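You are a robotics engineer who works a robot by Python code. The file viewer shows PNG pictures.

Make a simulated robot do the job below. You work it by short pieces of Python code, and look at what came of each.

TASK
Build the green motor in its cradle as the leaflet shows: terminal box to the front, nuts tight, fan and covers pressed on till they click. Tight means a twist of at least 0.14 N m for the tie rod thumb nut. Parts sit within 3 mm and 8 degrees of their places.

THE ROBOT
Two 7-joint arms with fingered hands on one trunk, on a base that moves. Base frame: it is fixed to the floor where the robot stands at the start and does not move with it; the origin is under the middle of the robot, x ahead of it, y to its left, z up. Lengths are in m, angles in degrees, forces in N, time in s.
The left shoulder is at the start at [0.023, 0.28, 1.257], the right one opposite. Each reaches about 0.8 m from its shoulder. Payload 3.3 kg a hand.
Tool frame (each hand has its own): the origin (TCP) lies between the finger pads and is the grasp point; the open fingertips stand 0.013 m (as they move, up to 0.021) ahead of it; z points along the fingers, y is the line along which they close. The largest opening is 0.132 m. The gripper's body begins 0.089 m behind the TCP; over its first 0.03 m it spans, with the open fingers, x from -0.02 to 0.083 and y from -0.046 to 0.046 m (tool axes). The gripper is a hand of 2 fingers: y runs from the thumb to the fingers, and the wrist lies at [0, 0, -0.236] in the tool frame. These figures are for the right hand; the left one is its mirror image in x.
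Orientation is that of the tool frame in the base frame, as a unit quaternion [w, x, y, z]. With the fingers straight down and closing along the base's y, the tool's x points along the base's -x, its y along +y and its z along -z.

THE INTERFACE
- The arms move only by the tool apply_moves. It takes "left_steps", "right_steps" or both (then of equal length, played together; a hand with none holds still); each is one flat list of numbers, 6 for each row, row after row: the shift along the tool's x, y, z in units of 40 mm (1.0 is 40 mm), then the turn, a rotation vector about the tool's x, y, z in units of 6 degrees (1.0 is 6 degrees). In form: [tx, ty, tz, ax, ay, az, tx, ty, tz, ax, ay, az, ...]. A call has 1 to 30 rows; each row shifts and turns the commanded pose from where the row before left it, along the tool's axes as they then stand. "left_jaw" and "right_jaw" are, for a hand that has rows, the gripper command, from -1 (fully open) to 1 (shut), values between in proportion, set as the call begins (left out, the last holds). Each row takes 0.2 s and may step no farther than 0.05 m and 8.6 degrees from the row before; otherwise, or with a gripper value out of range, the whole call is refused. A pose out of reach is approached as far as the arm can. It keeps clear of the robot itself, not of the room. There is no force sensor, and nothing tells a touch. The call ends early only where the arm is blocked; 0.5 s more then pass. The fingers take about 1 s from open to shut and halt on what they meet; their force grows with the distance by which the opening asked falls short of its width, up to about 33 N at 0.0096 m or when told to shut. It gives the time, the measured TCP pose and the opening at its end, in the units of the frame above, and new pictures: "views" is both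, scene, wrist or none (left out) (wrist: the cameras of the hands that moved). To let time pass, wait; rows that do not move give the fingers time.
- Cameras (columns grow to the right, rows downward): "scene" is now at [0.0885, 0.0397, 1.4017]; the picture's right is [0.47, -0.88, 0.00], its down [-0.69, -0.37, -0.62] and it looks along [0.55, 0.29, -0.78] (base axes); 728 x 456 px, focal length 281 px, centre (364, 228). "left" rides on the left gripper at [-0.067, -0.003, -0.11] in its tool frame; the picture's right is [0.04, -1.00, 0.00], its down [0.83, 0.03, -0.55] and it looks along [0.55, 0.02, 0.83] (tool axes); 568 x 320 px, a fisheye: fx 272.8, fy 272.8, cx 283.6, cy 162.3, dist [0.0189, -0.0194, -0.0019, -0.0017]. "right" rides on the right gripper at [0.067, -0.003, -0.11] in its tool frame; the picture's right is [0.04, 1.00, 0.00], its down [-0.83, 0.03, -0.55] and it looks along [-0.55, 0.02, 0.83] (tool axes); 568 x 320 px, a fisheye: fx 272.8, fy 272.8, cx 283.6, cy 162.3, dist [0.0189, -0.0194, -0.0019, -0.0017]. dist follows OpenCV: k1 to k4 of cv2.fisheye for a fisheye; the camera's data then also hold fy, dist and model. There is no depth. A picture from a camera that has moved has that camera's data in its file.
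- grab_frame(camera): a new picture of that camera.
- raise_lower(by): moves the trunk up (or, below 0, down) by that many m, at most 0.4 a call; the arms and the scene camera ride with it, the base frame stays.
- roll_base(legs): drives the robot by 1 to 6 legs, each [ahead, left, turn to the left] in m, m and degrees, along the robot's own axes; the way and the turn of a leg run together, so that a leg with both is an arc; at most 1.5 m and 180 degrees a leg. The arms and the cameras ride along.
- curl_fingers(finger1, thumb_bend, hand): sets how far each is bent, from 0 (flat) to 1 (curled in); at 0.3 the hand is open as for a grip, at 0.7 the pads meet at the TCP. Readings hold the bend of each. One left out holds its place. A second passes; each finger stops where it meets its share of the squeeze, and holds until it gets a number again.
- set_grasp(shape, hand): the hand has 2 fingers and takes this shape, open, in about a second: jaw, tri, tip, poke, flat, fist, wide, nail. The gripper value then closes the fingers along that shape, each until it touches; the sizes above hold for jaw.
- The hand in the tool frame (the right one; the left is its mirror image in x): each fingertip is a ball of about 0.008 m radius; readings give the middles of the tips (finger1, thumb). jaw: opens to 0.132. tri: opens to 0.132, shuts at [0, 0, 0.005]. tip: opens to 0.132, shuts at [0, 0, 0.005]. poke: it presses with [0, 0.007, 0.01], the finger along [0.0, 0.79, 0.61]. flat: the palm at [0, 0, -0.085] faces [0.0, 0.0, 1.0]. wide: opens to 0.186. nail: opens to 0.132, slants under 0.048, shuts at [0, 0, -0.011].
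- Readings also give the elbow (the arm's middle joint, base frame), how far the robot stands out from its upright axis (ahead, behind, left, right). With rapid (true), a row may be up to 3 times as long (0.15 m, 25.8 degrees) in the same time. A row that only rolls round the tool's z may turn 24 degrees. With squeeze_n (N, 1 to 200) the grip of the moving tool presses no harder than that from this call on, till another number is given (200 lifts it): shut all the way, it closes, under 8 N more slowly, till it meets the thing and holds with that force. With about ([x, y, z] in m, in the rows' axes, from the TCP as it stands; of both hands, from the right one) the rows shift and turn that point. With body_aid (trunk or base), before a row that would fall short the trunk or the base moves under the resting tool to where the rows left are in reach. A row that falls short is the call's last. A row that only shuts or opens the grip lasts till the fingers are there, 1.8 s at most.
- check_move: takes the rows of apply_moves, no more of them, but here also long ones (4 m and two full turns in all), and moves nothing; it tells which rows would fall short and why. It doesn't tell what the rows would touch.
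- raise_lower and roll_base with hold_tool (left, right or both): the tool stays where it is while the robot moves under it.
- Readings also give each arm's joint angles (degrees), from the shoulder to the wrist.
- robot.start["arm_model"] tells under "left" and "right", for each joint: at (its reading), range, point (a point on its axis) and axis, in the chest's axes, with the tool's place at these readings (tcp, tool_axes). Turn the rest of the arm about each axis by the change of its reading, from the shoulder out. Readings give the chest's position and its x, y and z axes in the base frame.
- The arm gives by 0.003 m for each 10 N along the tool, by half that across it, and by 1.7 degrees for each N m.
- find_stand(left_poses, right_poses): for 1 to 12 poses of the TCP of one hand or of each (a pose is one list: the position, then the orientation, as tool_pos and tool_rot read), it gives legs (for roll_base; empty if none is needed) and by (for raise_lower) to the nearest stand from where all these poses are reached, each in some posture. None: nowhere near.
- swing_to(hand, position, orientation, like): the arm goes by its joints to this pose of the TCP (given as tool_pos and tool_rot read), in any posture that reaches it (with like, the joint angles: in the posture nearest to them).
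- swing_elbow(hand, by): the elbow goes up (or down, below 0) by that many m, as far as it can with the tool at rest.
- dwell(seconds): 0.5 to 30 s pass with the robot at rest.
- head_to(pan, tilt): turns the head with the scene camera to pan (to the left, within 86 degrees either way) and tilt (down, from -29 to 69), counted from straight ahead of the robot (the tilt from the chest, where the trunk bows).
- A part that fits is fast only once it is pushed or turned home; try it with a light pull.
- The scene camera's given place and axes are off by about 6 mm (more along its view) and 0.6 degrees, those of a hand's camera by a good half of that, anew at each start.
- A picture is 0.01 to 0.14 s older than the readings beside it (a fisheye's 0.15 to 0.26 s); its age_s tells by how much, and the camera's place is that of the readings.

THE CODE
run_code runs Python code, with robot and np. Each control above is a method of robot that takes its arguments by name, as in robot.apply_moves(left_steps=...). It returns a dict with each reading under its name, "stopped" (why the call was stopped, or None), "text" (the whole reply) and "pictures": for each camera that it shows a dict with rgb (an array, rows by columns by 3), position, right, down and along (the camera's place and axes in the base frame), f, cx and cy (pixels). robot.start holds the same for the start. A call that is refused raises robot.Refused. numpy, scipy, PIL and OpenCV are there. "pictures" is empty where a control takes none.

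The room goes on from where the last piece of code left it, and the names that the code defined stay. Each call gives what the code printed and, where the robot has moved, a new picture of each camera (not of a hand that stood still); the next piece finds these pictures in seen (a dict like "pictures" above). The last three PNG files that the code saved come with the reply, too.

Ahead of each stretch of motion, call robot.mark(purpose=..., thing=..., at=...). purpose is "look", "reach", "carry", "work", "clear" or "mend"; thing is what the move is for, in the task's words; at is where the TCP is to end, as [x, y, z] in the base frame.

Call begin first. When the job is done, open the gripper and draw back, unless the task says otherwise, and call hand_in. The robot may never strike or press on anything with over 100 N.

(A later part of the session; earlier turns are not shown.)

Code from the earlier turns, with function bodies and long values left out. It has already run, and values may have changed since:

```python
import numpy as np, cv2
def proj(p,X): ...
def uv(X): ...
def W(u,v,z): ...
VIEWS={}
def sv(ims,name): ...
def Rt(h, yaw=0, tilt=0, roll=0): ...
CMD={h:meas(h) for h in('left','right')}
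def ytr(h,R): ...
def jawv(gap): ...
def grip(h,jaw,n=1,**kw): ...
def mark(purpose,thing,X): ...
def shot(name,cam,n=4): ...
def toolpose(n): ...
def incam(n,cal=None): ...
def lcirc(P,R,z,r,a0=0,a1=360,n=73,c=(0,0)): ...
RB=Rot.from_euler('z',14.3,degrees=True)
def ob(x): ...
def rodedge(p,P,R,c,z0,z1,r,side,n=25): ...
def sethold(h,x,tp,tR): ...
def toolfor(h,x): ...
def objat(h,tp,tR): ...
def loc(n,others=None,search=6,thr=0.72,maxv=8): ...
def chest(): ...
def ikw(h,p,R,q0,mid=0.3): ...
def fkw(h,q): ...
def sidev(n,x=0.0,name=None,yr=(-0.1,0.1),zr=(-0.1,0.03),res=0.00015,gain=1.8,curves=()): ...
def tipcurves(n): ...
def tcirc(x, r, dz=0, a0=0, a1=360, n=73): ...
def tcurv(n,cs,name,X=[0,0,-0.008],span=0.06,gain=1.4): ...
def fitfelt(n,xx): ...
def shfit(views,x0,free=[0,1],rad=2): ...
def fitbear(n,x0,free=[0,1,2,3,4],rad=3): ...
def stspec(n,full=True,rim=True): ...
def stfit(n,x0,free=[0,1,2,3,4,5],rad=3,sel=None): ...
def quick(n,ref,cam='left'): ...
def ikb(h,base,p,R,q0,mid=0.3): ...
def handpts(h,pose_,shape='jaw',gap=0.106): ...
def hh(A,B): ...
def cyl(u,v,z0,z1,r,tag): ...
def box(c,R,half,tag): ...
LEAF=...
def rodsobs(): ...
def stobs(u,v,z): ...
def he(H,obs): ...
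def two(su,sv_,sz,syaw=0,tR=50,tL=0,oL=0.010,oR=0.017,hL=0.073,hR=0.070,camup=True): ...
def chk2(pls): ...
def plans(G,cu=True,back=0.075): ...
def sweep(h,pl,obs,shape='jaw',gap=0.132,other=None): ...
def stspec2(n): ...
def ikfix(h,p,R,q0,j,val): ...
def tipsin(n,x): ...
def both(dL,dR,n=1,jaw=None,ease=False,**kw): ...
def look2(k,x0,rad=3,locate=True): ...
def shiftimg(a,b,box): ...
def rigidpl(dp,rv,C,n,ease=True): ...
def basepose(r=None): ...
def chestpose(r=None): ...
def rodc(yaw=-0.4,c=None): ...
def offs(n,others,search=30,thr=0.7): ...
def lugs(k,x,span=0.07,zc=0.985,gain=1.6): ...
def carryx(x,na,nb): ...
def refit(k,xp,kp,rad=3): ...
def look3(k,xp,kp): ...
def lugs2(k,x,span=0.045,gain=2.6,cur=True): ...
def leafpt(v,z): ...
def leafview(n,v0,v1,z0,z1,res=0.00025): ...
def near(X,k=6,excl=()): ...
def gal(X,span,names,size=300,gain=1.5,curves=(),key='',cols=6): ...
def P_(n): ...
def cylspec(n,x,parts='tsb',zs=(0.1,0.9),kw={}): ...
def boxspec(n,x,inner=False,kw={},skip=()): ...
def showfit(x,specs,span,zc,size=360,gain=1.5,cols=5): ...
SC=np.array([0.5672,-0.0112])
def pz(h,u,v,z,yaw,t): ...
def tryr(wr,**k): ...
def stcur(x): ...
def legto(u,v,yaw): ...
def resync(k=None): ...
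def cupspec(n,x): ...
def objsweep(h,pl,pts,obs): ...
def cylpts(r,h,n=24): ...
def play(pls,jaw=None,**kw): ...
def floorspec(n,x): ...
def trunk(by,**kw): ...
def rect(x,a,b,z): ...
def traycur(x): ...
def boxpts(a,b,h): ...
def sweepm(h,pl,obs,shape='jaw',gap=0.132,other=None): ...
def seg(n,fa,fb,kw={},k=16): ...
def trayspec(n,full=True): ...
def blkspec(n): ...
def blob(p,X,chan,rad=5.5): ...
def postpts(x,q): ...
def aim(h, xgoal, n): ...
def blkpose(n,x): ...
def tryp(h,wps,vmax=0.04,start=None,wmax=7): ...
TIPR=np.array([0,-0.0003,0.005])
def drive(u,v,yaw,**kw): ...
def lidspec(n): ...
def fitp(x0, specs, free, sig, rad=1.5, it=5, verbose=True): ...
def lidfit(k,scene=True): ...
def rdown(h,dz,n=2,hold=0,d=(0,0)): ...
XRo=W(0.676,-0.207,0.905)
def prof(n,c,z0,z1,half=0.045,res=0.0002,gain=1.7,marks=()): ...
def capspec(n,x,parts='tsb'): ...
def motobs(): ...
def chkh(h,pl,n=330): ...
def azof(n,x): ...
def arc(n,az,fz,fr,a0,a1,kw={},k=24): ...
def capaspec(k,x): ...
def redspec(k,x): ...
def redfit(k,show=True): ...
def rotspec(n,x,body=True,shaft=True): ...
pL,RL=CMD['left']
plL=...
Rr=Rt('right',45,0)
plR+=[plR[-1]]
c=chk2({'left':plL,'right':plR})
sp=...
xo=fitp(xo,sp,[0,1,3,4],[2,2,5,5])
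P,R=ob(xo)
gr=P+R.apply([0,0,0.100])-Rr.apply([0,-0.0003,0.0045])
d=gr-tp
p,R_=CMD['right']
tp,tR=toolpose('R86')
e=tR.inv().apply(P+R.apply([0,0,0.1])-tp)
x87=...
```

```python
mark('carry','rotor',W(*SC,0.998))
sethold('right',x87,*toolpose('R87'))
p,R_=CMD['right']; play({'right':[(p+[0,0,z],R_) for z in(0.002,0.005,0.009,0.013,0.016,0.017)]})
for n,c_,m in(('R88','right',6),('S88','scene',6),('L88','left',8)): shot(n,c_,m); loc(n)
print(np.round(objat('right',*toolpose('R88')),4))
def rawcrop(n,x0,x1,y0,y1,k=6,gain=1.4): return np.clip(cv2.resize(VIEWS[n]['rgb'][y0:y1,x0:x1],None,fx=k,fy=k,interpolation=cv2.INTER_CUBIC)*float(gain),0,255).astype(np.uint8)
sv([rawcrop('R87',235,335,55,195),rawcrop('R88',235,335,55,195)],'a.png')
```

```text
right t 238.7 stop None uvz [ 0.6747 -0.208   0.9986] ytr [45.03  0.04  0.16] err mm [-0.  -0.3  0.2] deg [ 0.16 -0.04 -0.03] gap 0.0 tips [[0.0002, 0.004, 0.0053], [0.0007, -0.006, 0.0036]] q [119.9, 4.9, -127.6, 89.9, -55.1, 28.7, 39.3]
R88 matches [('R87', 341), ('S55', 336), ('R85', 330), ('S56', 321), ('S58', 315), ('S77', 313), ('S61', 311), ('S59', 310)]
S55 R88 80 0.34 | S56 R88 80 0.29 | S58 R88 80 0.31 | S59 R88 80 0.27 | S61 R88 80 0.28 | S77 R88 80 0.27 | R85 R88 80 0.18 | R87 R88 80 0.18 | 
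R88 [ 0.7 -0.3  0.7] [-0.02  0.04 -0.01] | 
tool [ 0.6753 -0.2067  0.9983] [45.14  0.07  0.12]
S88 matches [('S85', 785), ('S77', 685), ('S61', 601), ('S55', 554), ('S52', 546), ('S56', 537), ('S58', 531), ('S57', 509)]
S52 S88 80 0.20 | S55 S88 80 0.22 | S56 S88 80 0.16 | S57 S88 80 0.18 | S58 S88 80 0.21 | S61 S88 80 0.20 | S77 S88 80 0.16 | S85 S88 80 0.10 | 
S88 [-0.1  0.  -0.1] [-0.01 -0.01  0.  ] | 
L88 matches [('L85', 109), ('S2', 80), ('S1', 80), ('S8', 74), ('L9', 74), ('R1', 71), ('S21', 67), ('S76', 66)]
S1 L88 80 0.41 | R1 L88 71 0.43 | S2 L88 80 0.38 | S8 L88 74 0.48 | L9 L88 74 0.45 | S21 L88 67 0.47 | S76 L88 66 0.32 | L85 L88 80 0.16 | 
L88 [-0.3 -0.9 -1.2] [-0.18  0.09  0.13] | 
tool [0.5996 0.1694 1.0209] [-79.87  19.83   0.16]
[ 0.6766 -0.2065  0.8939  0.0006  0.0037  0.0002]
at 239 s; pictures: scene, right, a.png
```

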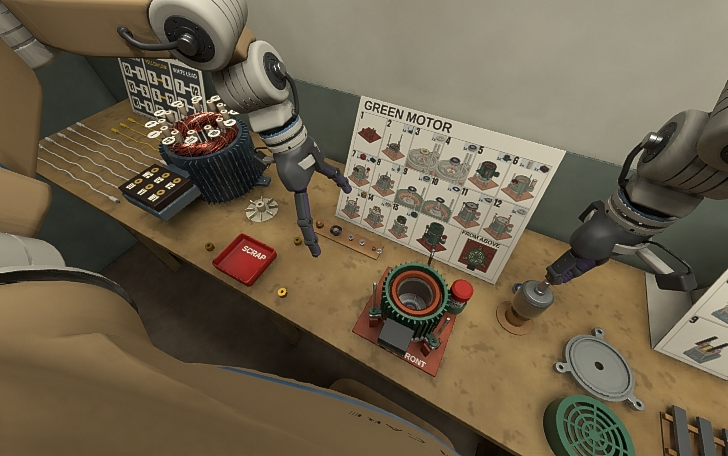

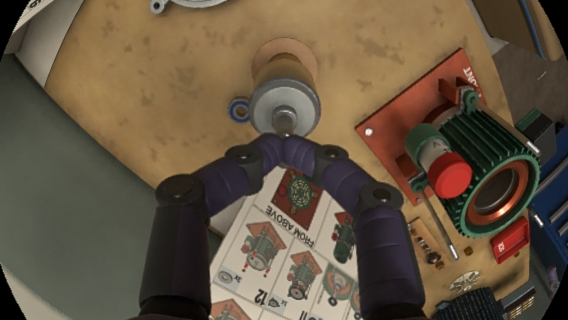

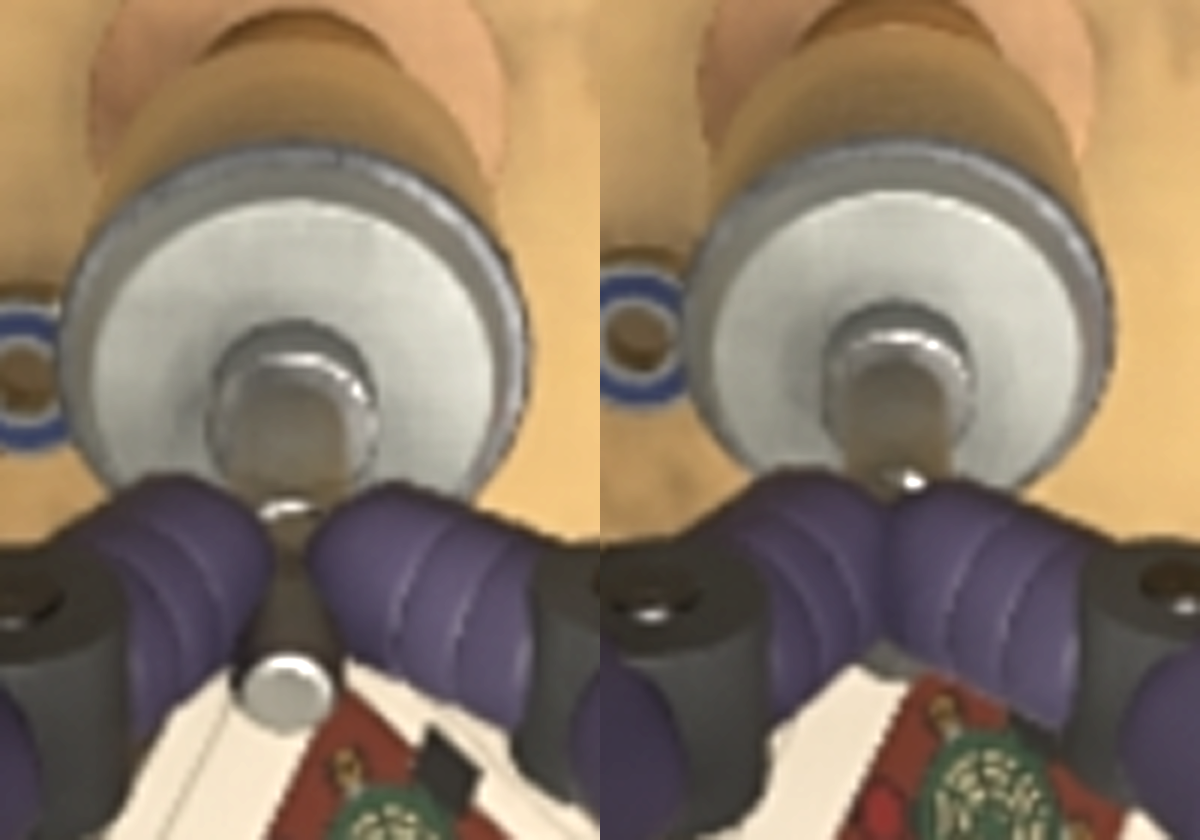

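```python
def rotring(n,x):
    a=azof(n,x); return [arc(n,a,lambda x:0.057,lambda x:x[8],-115,115,{},40),arc(n,a,lambda x:x[9],lambda x:x[10],0,360,{},24)]
x0=np.r_[xo,0.0222,0.1132,0.0038]
sp=rotring('R85',x0)+rotring('R2',x0)+rotring('R84',x0)+rotring('L55',x0)+rotspec('R84',x0)+rotspec('L80',x0)
xo2=fitp(x0,sp,[0,1,2,3,4,8,9,10],[1,1,1,5,5,0.5,1,0.5])
for n in('R85','R86','R87','R88'):
    x=fitp(xo2,rotring(n,xo2)[:1 if n=='R88' else 2],[0,1,3,4],[1,1,20,20],rad=2.5); tp,tR=toolpose(n); P,R=ob(x); print(n,'shaft at grip height in tool',np.round(tR.inv().apply(P+R.apply([0,0,0.1])-tp)*1e3,1))
sv([rawcrop(n,245,325,100,190,k=7) for n in('R85','R86','R87')],'a.png')
sv([showfit(xo2,sp,0.1,0.08,size=360,cols=5)],'b.png')
```

```text
fit [ 0.676  -0.2069  0.8772] deg [-0.38  0.28  0.  ] [0.0265 0.05   0.0218 0.1132 0.0038] sd [0.12 0.12 0.18 1.43 1.44 0.07 0.21 0.06] n [40, 23, 40, 24, 39, 24, 37, 16, 14, 8, 8, 13, 8, 7, 14, 8, 6, 11, 8, 5] med [-0.06, -0.04, -0.31, -0.17, 0.08, 0.16, 0.44, 0.22, 0.04, 0.08, 0.2, 0.22, -0.05, 0.2, -0.07, 0.3, -0.26, -0.33, -0.39, 0.18]
fit [ 0.6759 -0.2066  0.8772] deg [-0.29  0.29  0.  ] [0.0265 0.05   0.0218 0.1132 0.0038] sd [0.23 0.25 2.73 2.56] n [40, 23] med [-0.04, -0.06]
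R85 shaft at grip height in tool [ 1.7 -0.5 10.9]
fit [ 0.676  -0.2063  0.8772] deg [-0.04  0.23  0.  ] [0.0265 0.05   0.0218 0.1132 0.0038] sd [0.23 0.26 2.99 2.45] n [40, 21] med [-0.02, -0.15]
R86 shaft at grip height in tool [-0.3 -0.5  6.6]
fit [ 0.6763 -0.2067  0.8772] deg [-0.46  0.88  0.  ] [0.0265 0.05   0.0218 0.1132 0.0038] sd [0.23 0.25 2.79 2.51] n [40, 21] med [-0.05, -0.13]
R87 shaft at grip height in tool [-2.9 -0.9  4.2]
fit [ 0.6755 -0.2065  0.8772] deg [-0.77 -0.19  0.  ] [0.0265 0.05   0.0218 0.1132 0.0038] sd [ 0.76  0.73 12.42 12.64] n [25] med [0.13]
R88 shaft at grip height in tool [-1.   1.2 21.1]
at 239 s; pictures: a.png, b.png
```

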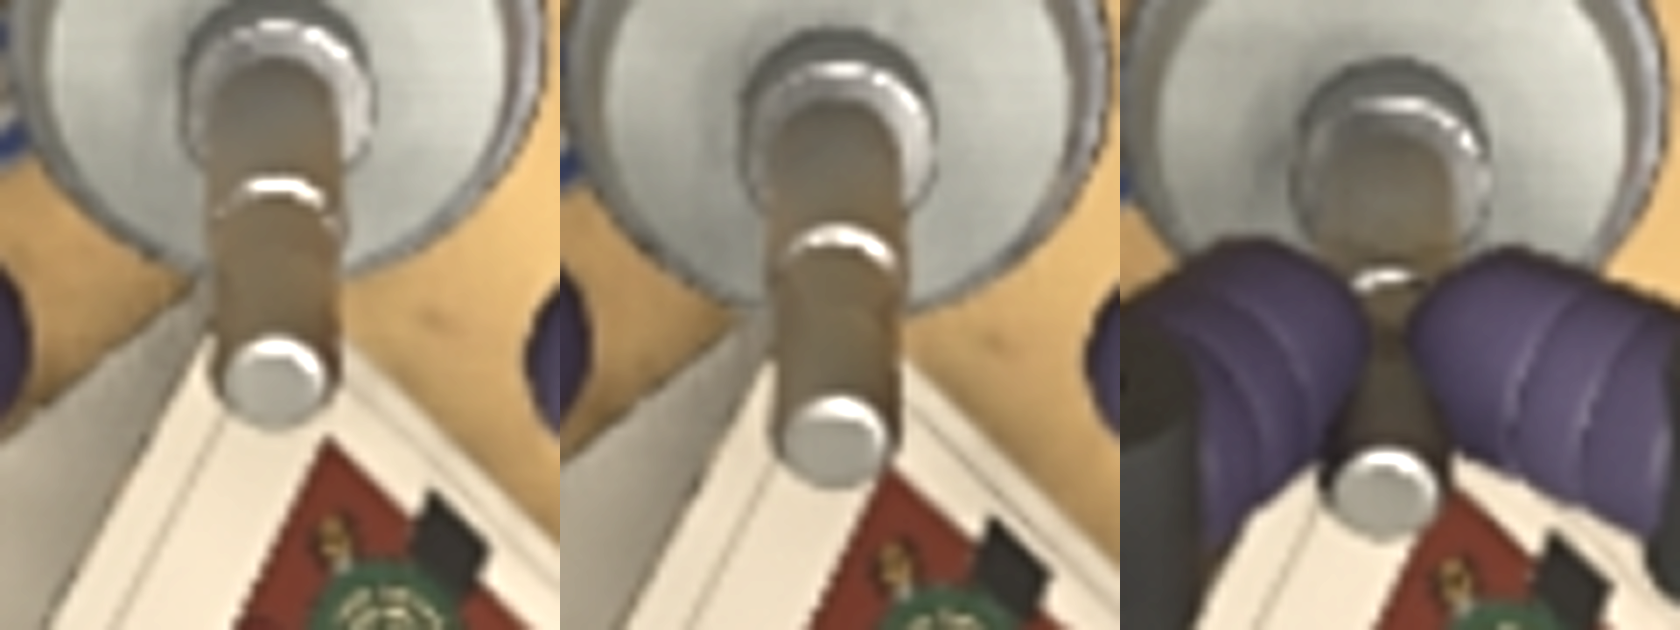

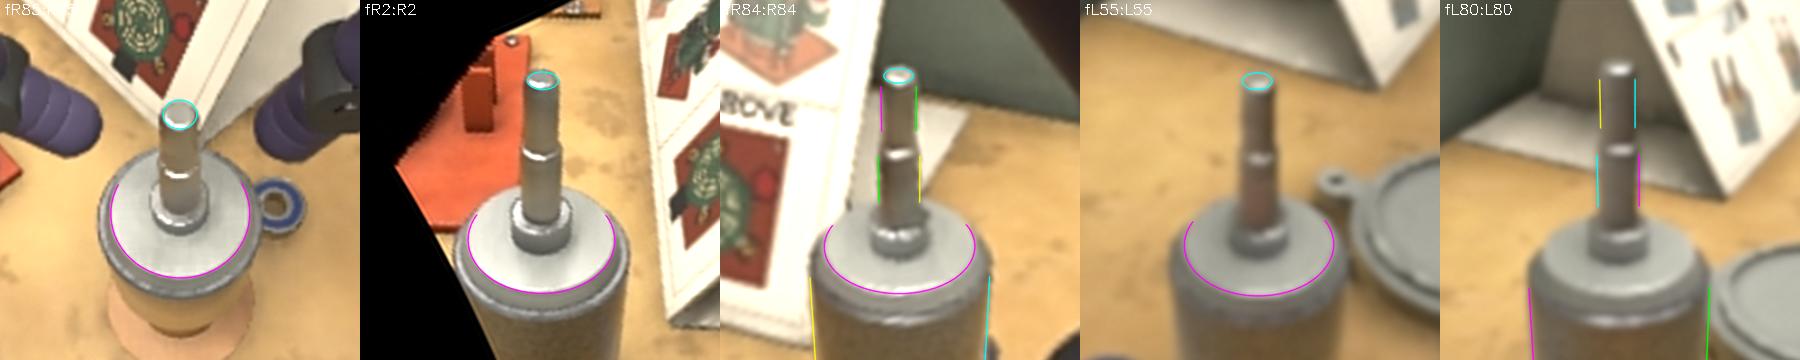

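```python
def sph(p,C,r,n=60):
    d=C-p['position']; L=np.linalg.norm(d); a=d/L; e1=np.cross(a,[0,1,0.3]); e1/=np.linalg.norm(e1); e2=np.cross(a,e1); t=np.linspace(0,2*np.pi,n)
    return C-a*r*r/L+r*np.sqrt(1-(r/L)**2)*(np.outer(np.cos(t),e1)+np.outer(np.sin(t),e2))
def tipov(n,x0,x1,y0,y1,k=8,r=0.008):
    p=incam(n); im=rawcrop(n,x0,x1,y0,y1,k,1.8).copy(); h=VIEWS[n]['cam']
    for t in VIEWS[n]['read'][h+'_fingertips']:
        m=(proj(p,sph(p,np.array([0,t[1],t[2]]),r))-[x0,y0]+0.5)*k-0.5; cv2.polylines(im,[np.round(m*16).astype(np.int32)],False,(0,255,0),1,cv2.LINE_AA,4)
    return im
sv([np.vstack([tipov('R86',205,365,115,185),tipov('R87',205,365,115,185)])],'a.png')
```

```text
at 239 s; pictures: a.png
```

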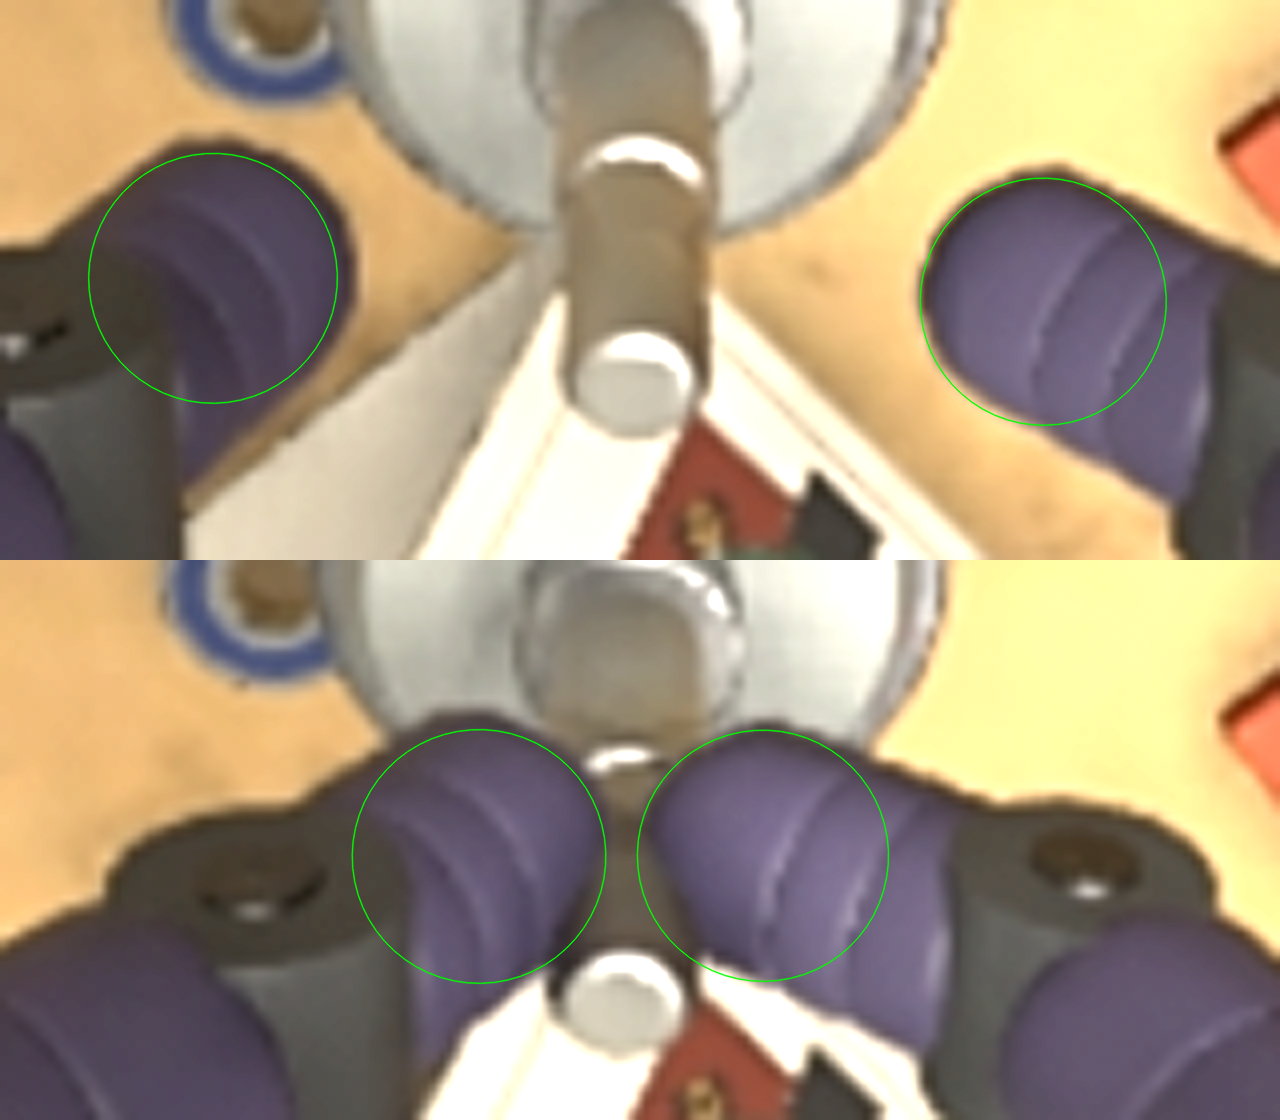

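```python
mark('mend','rotor',W(0.676,-0.2065,0.9595))
p,R_=CMD['right']; tp,tR=toolpose('R88')
P,R=ob(xo2); g=P+R.apply([0,0,0.078])-Rr.apply([0.0005,-0.0005,0.0045]); d=g-tp; print(uv(d))
play({'right':[(p+[0,0,0.001],R_)]*2},{'right':jawv(0.03)},squeeze_n=6)
pl=[(p+np.array([d[0],d[1],0])*min(1,a*2)+np.array([0,0,d[2]])*a,R_) for a in(0.15,0.4,0.65,0.85,0.97,1,1,1)]
play({'right':pl})
def rotfit(k,x0,free=[0,1,3,4],sig=[1.5,1.5,20,20],hz=0.078,others=()):
    n='R%d'%k; shot(n,'right',6); loc(n); sp=rotring(n,x0)
    for o in others: shot(o+str(k),{'L':'left','S':'scene'}[o],8); loc(o+str(k))
    x=fitp(x0,sp,free,sig,rad=3); tp,tR=toolpose(n); P,R=ob(x); print(n,'shaft at grip height in tool',np.round(tR.inv().apply(P+R.apply([0,0,hz])-tp)*1e3,1))
    sv([showfit(x,sp,0.1,0.08,size=560,cols=1),tipov(n,215,355,100,240,k=4)],'a.png'); return x
x89=rotfit(89,xo2)
```

```text
[ 0.0011  0.0011 -0.0386]
right t 239.8 stop None uvz [ 0.6754 -0.2075  0.9993] ytr [45.03  0.04  0.16] err mm [ 0.6  0.2 -0.1] deg [ 0.16 -0.04 -0.03] gap 0.0293 tips [[0.0001, 0.0231, 0.005], [-0.0005, -0.023, 0.005]] q [120.0, 5.0, -127.5, 90.0, -55.2, 28.7, 39.4]
right t 241.5 stop None uvz [ 0.6761 -0.2051  0.9594] ytr [45.03  0.04  0.16] err mm [ 0.2  1.5 -0.4] deg [ 0.16 -0.04 -0.03] gap 0.0296 tips [[0.0001, 0.0231, 0.005], [-0.0005, -0.023, 0.005]] q [113.5, 4.8, -126.8, 88.1, -55.9, 23.4, 38.1]
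R89 matches [('R87', 313), ('R88', 306), ('S55', 283), ('R85', 283), ('R86', 279), ('S77', 273), ('S59', 272), ('S58', 271)]
S55 R89 80 0.24 | S58 R89 80 0.28 | S59 R89 80 0.26 | S77 R89 80 0.33 | R85 R89 80 0.14 | R86 R89 80 0.16 | R87 R89 80 0.17 | R88 R89 80 0.16 | 
R89 [-0.5 -0.8  0.2] [0.01 0.05 0.  ] | 
tool [ 0.6764 -0.2059  0.9592] [45.1   0.06  0.18]
fit [ 0.6755 -0.2077  0.8772] deg [-0.45  0.45  0.  ] [0.0265 0.05   0.0218 0.1132 0.0038] sd [0.29 0.28 2.88 2.92] n [22, 9] med [0.12, -0.04]
R89 shaft at grip height in tool [ 1.  -0.7  4. ]
at 242 s; pictures: scene, right, a.png
```

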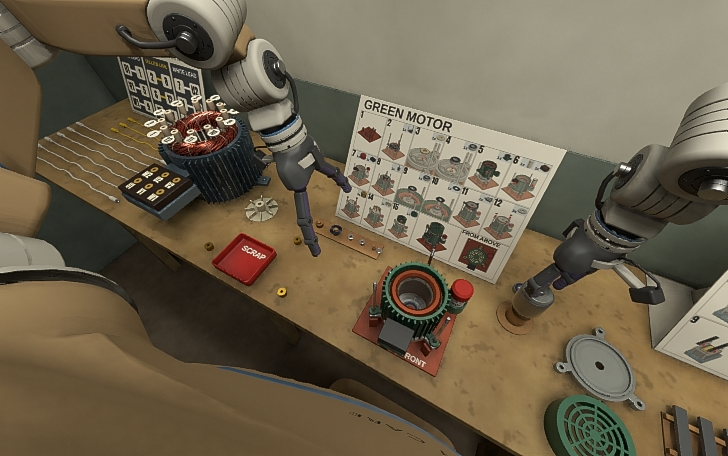

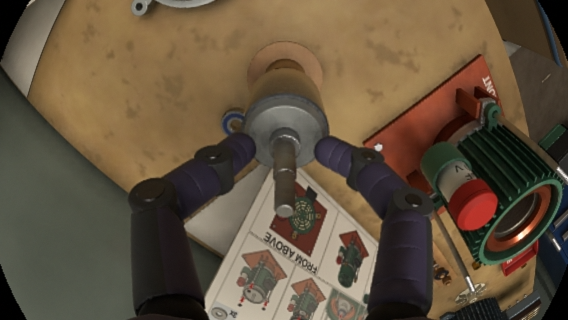

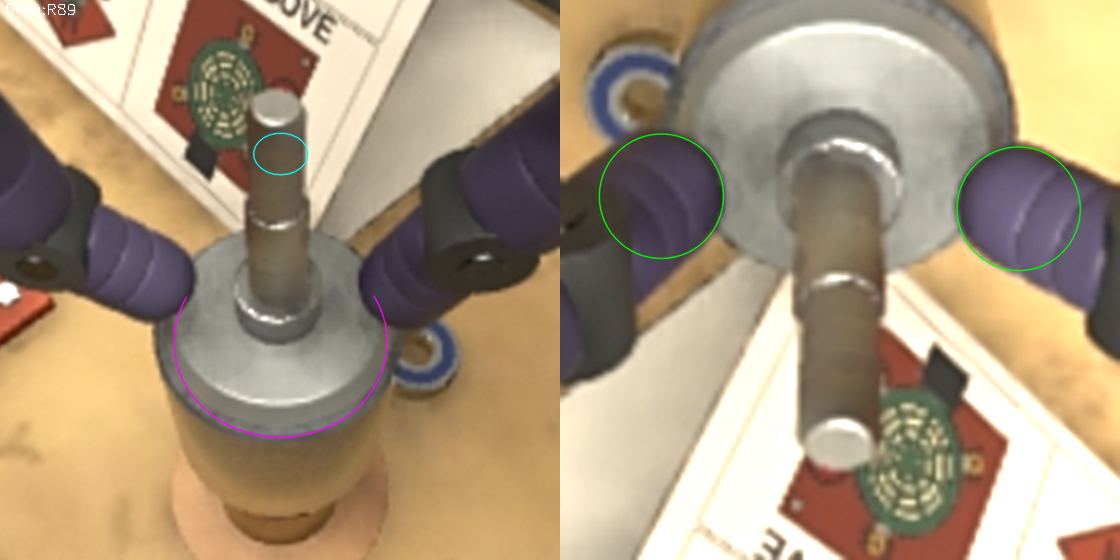

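```python
for n,c_,m in(('S89','scene',10),('L89','left',10)): shot(n,c_,m); loc(n)
def rotcur(x):
    P,R=ob(x); return [lcirc(P,R,0.057,0.0218),lcirc(P,R,0.1132,0.0042),lcirc(P,R,0.05,0.0265),lcirc(W(0.676,-0.207,0.82),RB,0.004,0.035)]
sv([np.vstack([gal(XRo,0.22,['S77','S85','S88','S89'],size=450,cols=4,curves=rotcur(xo2)),gal(XRo,0.22,['R86','R87','R88','R89'],size=450,cols=4,curves=rotcur(xo2))])],'a.png')
sv([gal(XRo,0.22,['L85','L88','L89'],size=600,cols=3,curves=rotcur(xo2))],'b.png')
```

```text
S89 matches [('S88', 763), ('S85', 746), ('S77', 638), ('S61', 577), ('S55', 546), ('S56', 507), ('S52', 505), ('S58', 503)]
S52 S89 80 0.21 | S55 S89 80 0.21 | S56 S89 80 0.19 | S58 S89 80 0.20 | S61 S89 80 0.22 | S77 S89 80 0.19 | S85 S89 80 0.18 | S88 S89 80 0.13 | 
S89 [ 0.   0.1 -0.2] [-0.   -0.02  0.01] | 
L89 matches [('L88', 112), ('L85', 104), ('S2', 83), ('S1', 82), ('S8', 74), ('R1', 72), ('L9', 71), ('S36', 69)]
S1 L89 80 0.42 | R1 L89 72 0.40 | S2 L89 80 0.42 | S8 L89 74 0.48 | L9 L89 71 0.46 | S36 L89 69 0.49 | L85 L89 80 0.16 | L88 L89 80 0.08 | 
L89 [-0.4 -0.7 -1.2] [-0.17  0.1   0.18] | 
tool [0.5996 0.1695 1.0211] [-79.9   19.83   0.21]
at 242 s; pictures: a.png, b.png
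```

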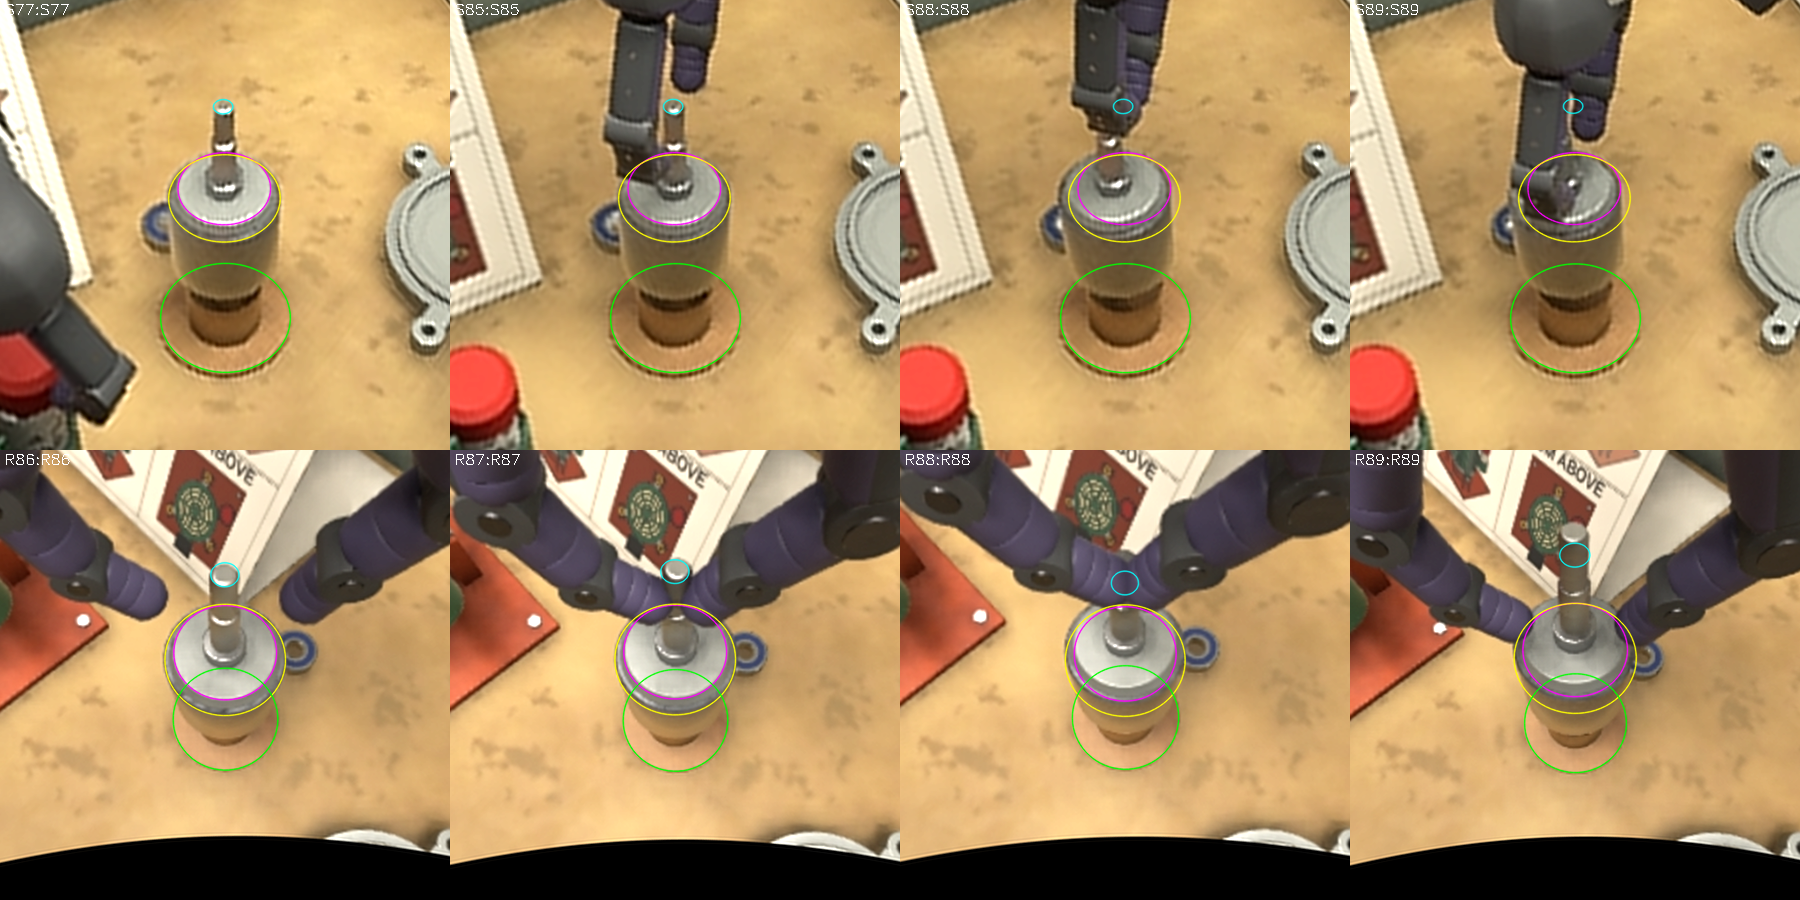

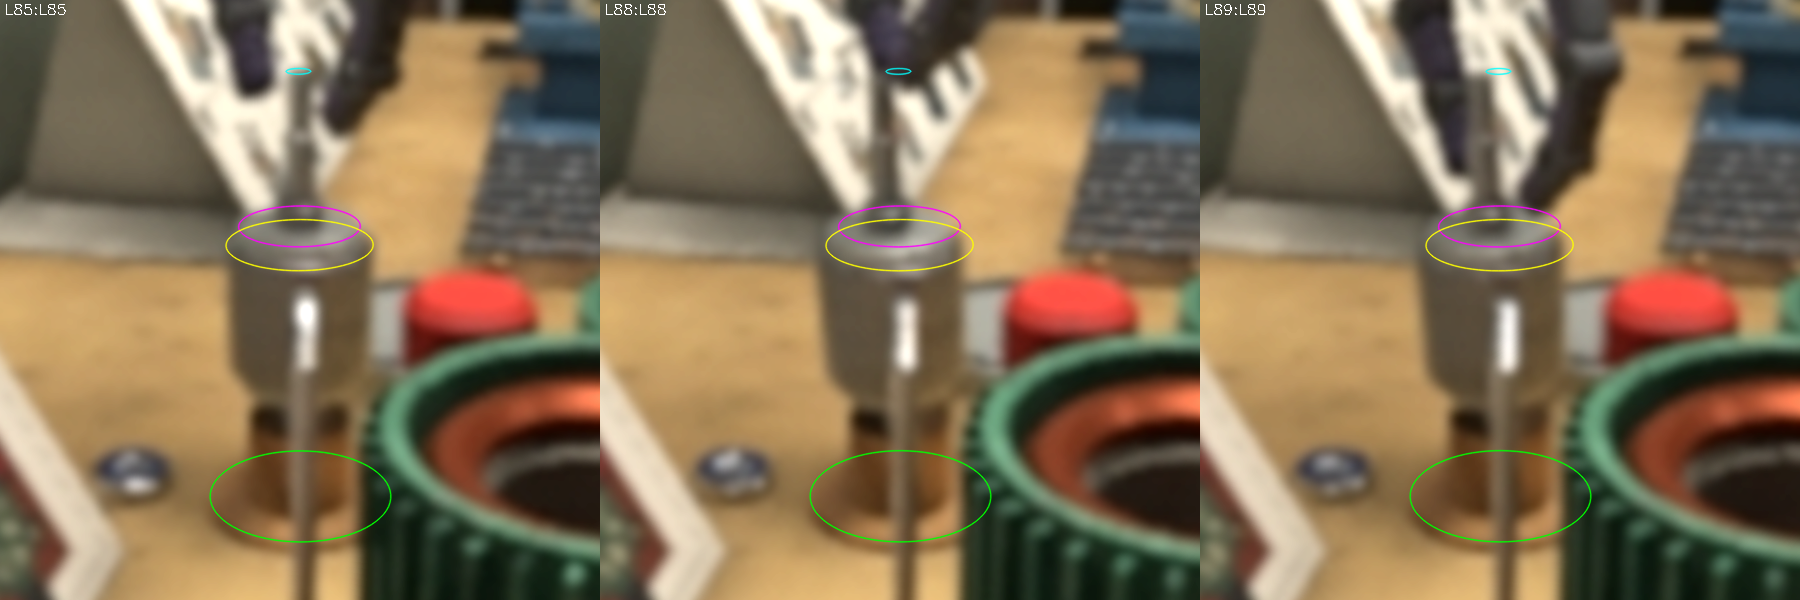

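```python
import inspect
xg=xo2.copy(); xg[3]=np.radians(-2.8); xg[4]=np.radians(2.8); xg[0]+=0.001; xg[1]+=0.001
X=W(0.676,-0.207,0.93)
im=gal(X,0.17,['R88','L88','S88','R89','L89','S89'],size=480,curves=rotcur(xg),cols=3)
sv([im],'a.png')
sv([rawcrop('R89',150,420,60,320,3)],'b.png')
```

```text
at 242 s; pictures: a.png, b.png
```

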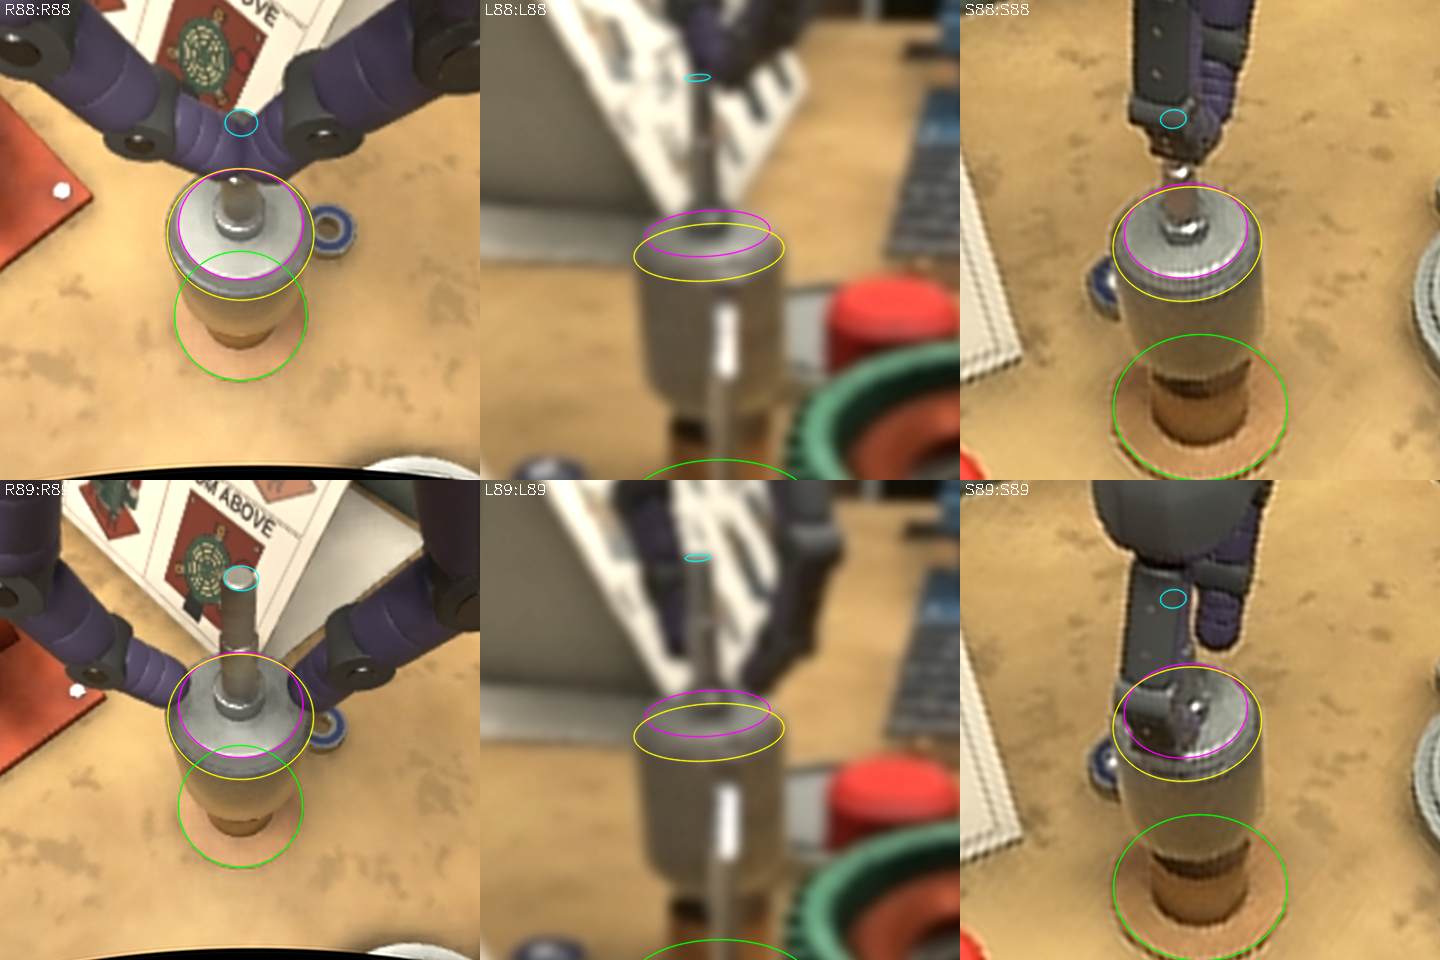

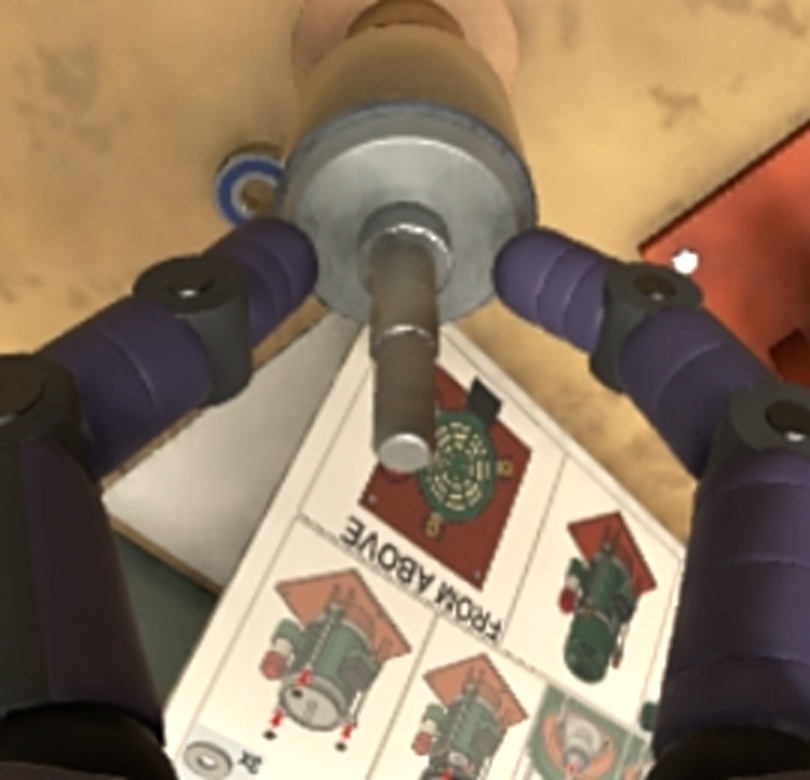

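```python
sp=rotring('R89',xg)+rotspec('S89',xg,True,False)+rotspec('L89',xg,True,False)+rotspec('R89',xg,False,True)
x89=fitp(xg,sp,[0,1,3,4],[1.5,1.5,20,20],rad=2)
tp,tR=toolpose('R89'); P,R=ob(x89)
for hz in (0.074,0.078,0.082): print(hz,np.round(tR.inv().apply(P+R.apply([0,0,hz])-tp)*1e3,2))
print('tool',uv(tp),ytr('right',tR),uv(CMD['right'][0]))
for n in ['R85','R86','R87','R88','R89']:
    r=VIEWS[n]['read']; print(n,r['time'] if 'time' in r else None,r.get('right_opening'),np.round(r['right_fingertips'],4).tolist(),uv(toolpose(n)[0]))
print(r.keys())
sv([showfit(x89,sp,0.12,0.06,size=450,cols=3)],'a.png')
sv([np.hstack([tipov(n,215,355,100,240,k=3) for n in ['R86','R87','R88']])],'b.png')
```

```text
fit [ 0.677  -0.2053  0.8772] deg [-2.76  2.59  0.  ] [0.0265 0.05   0.0218 0.1132 0.0038] sd [0.16 0.16 1.89 1.84] n [32, 23, 11, 14, 14, 13, 8, 8, 6, 8] med [0.03, 0.06, -0.64, -0.02, 0.18, -0.32, -0.1, 0.04, 0.16, -0.08]
0.074 [-5.74  0.13  8.16]
0.078 [-6.01  0.12  4.17]
0.082 [-6.28  0.12  0.18]
tool [ 0.6764 -0.2059  0.9592] [45.1   0.06  0.18] [ 0.6759 -0.2067  0.9598]
R85 None None [[0.0, 0.0261, 0.0047], [-0.0002, -0.0274, 0.004]] [ 0.6772 -0.2045  0.9881]
R86 None None [[0.0, 0.0261, 0.0047], [-0.0002, -0.0274, 0.004]] [ 0.6758 -0.2061  0.9838]
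R87 None None [[0.0004, 0.0078, 0.0041], [0.0001, -0.0102, 0.0028]] [ 0.675  -0.2073  0.9814]
R88 None None [[0.0002, 0.004, 0.0053], [0.0007, -0.006, 0.0036]] [ 0.6753 -0.2067  0.9983]
R89 None None [[0.0001, 0.0231, 0.005], [-0.0005, -0.023, 0.005]] [ 0.6764 -0.2059  0.9592]
dict_keys(['stopped', 't', 'left_tool_pos', 'left_tool_rot', 'left_finger_gap', 'left_shape', 'left_bend', 'left_fingertips', 'left_joint angles', 'left_elbow', 'right_tool_pos', 'right_tool_rot', 'right_finger_gap', 'right_shape', 'right_bend', 'right_fingertips', 'right_joint angles', 'right_elbow', "right joints allow a turn about the tool's z of", 'trunk travel left (down, up)', 'robot x, y, heading', 'stands out', 'chest position', 'chest axes', 'head pan, tilt'])
at 242 s; pictures: a.png, b.png
```

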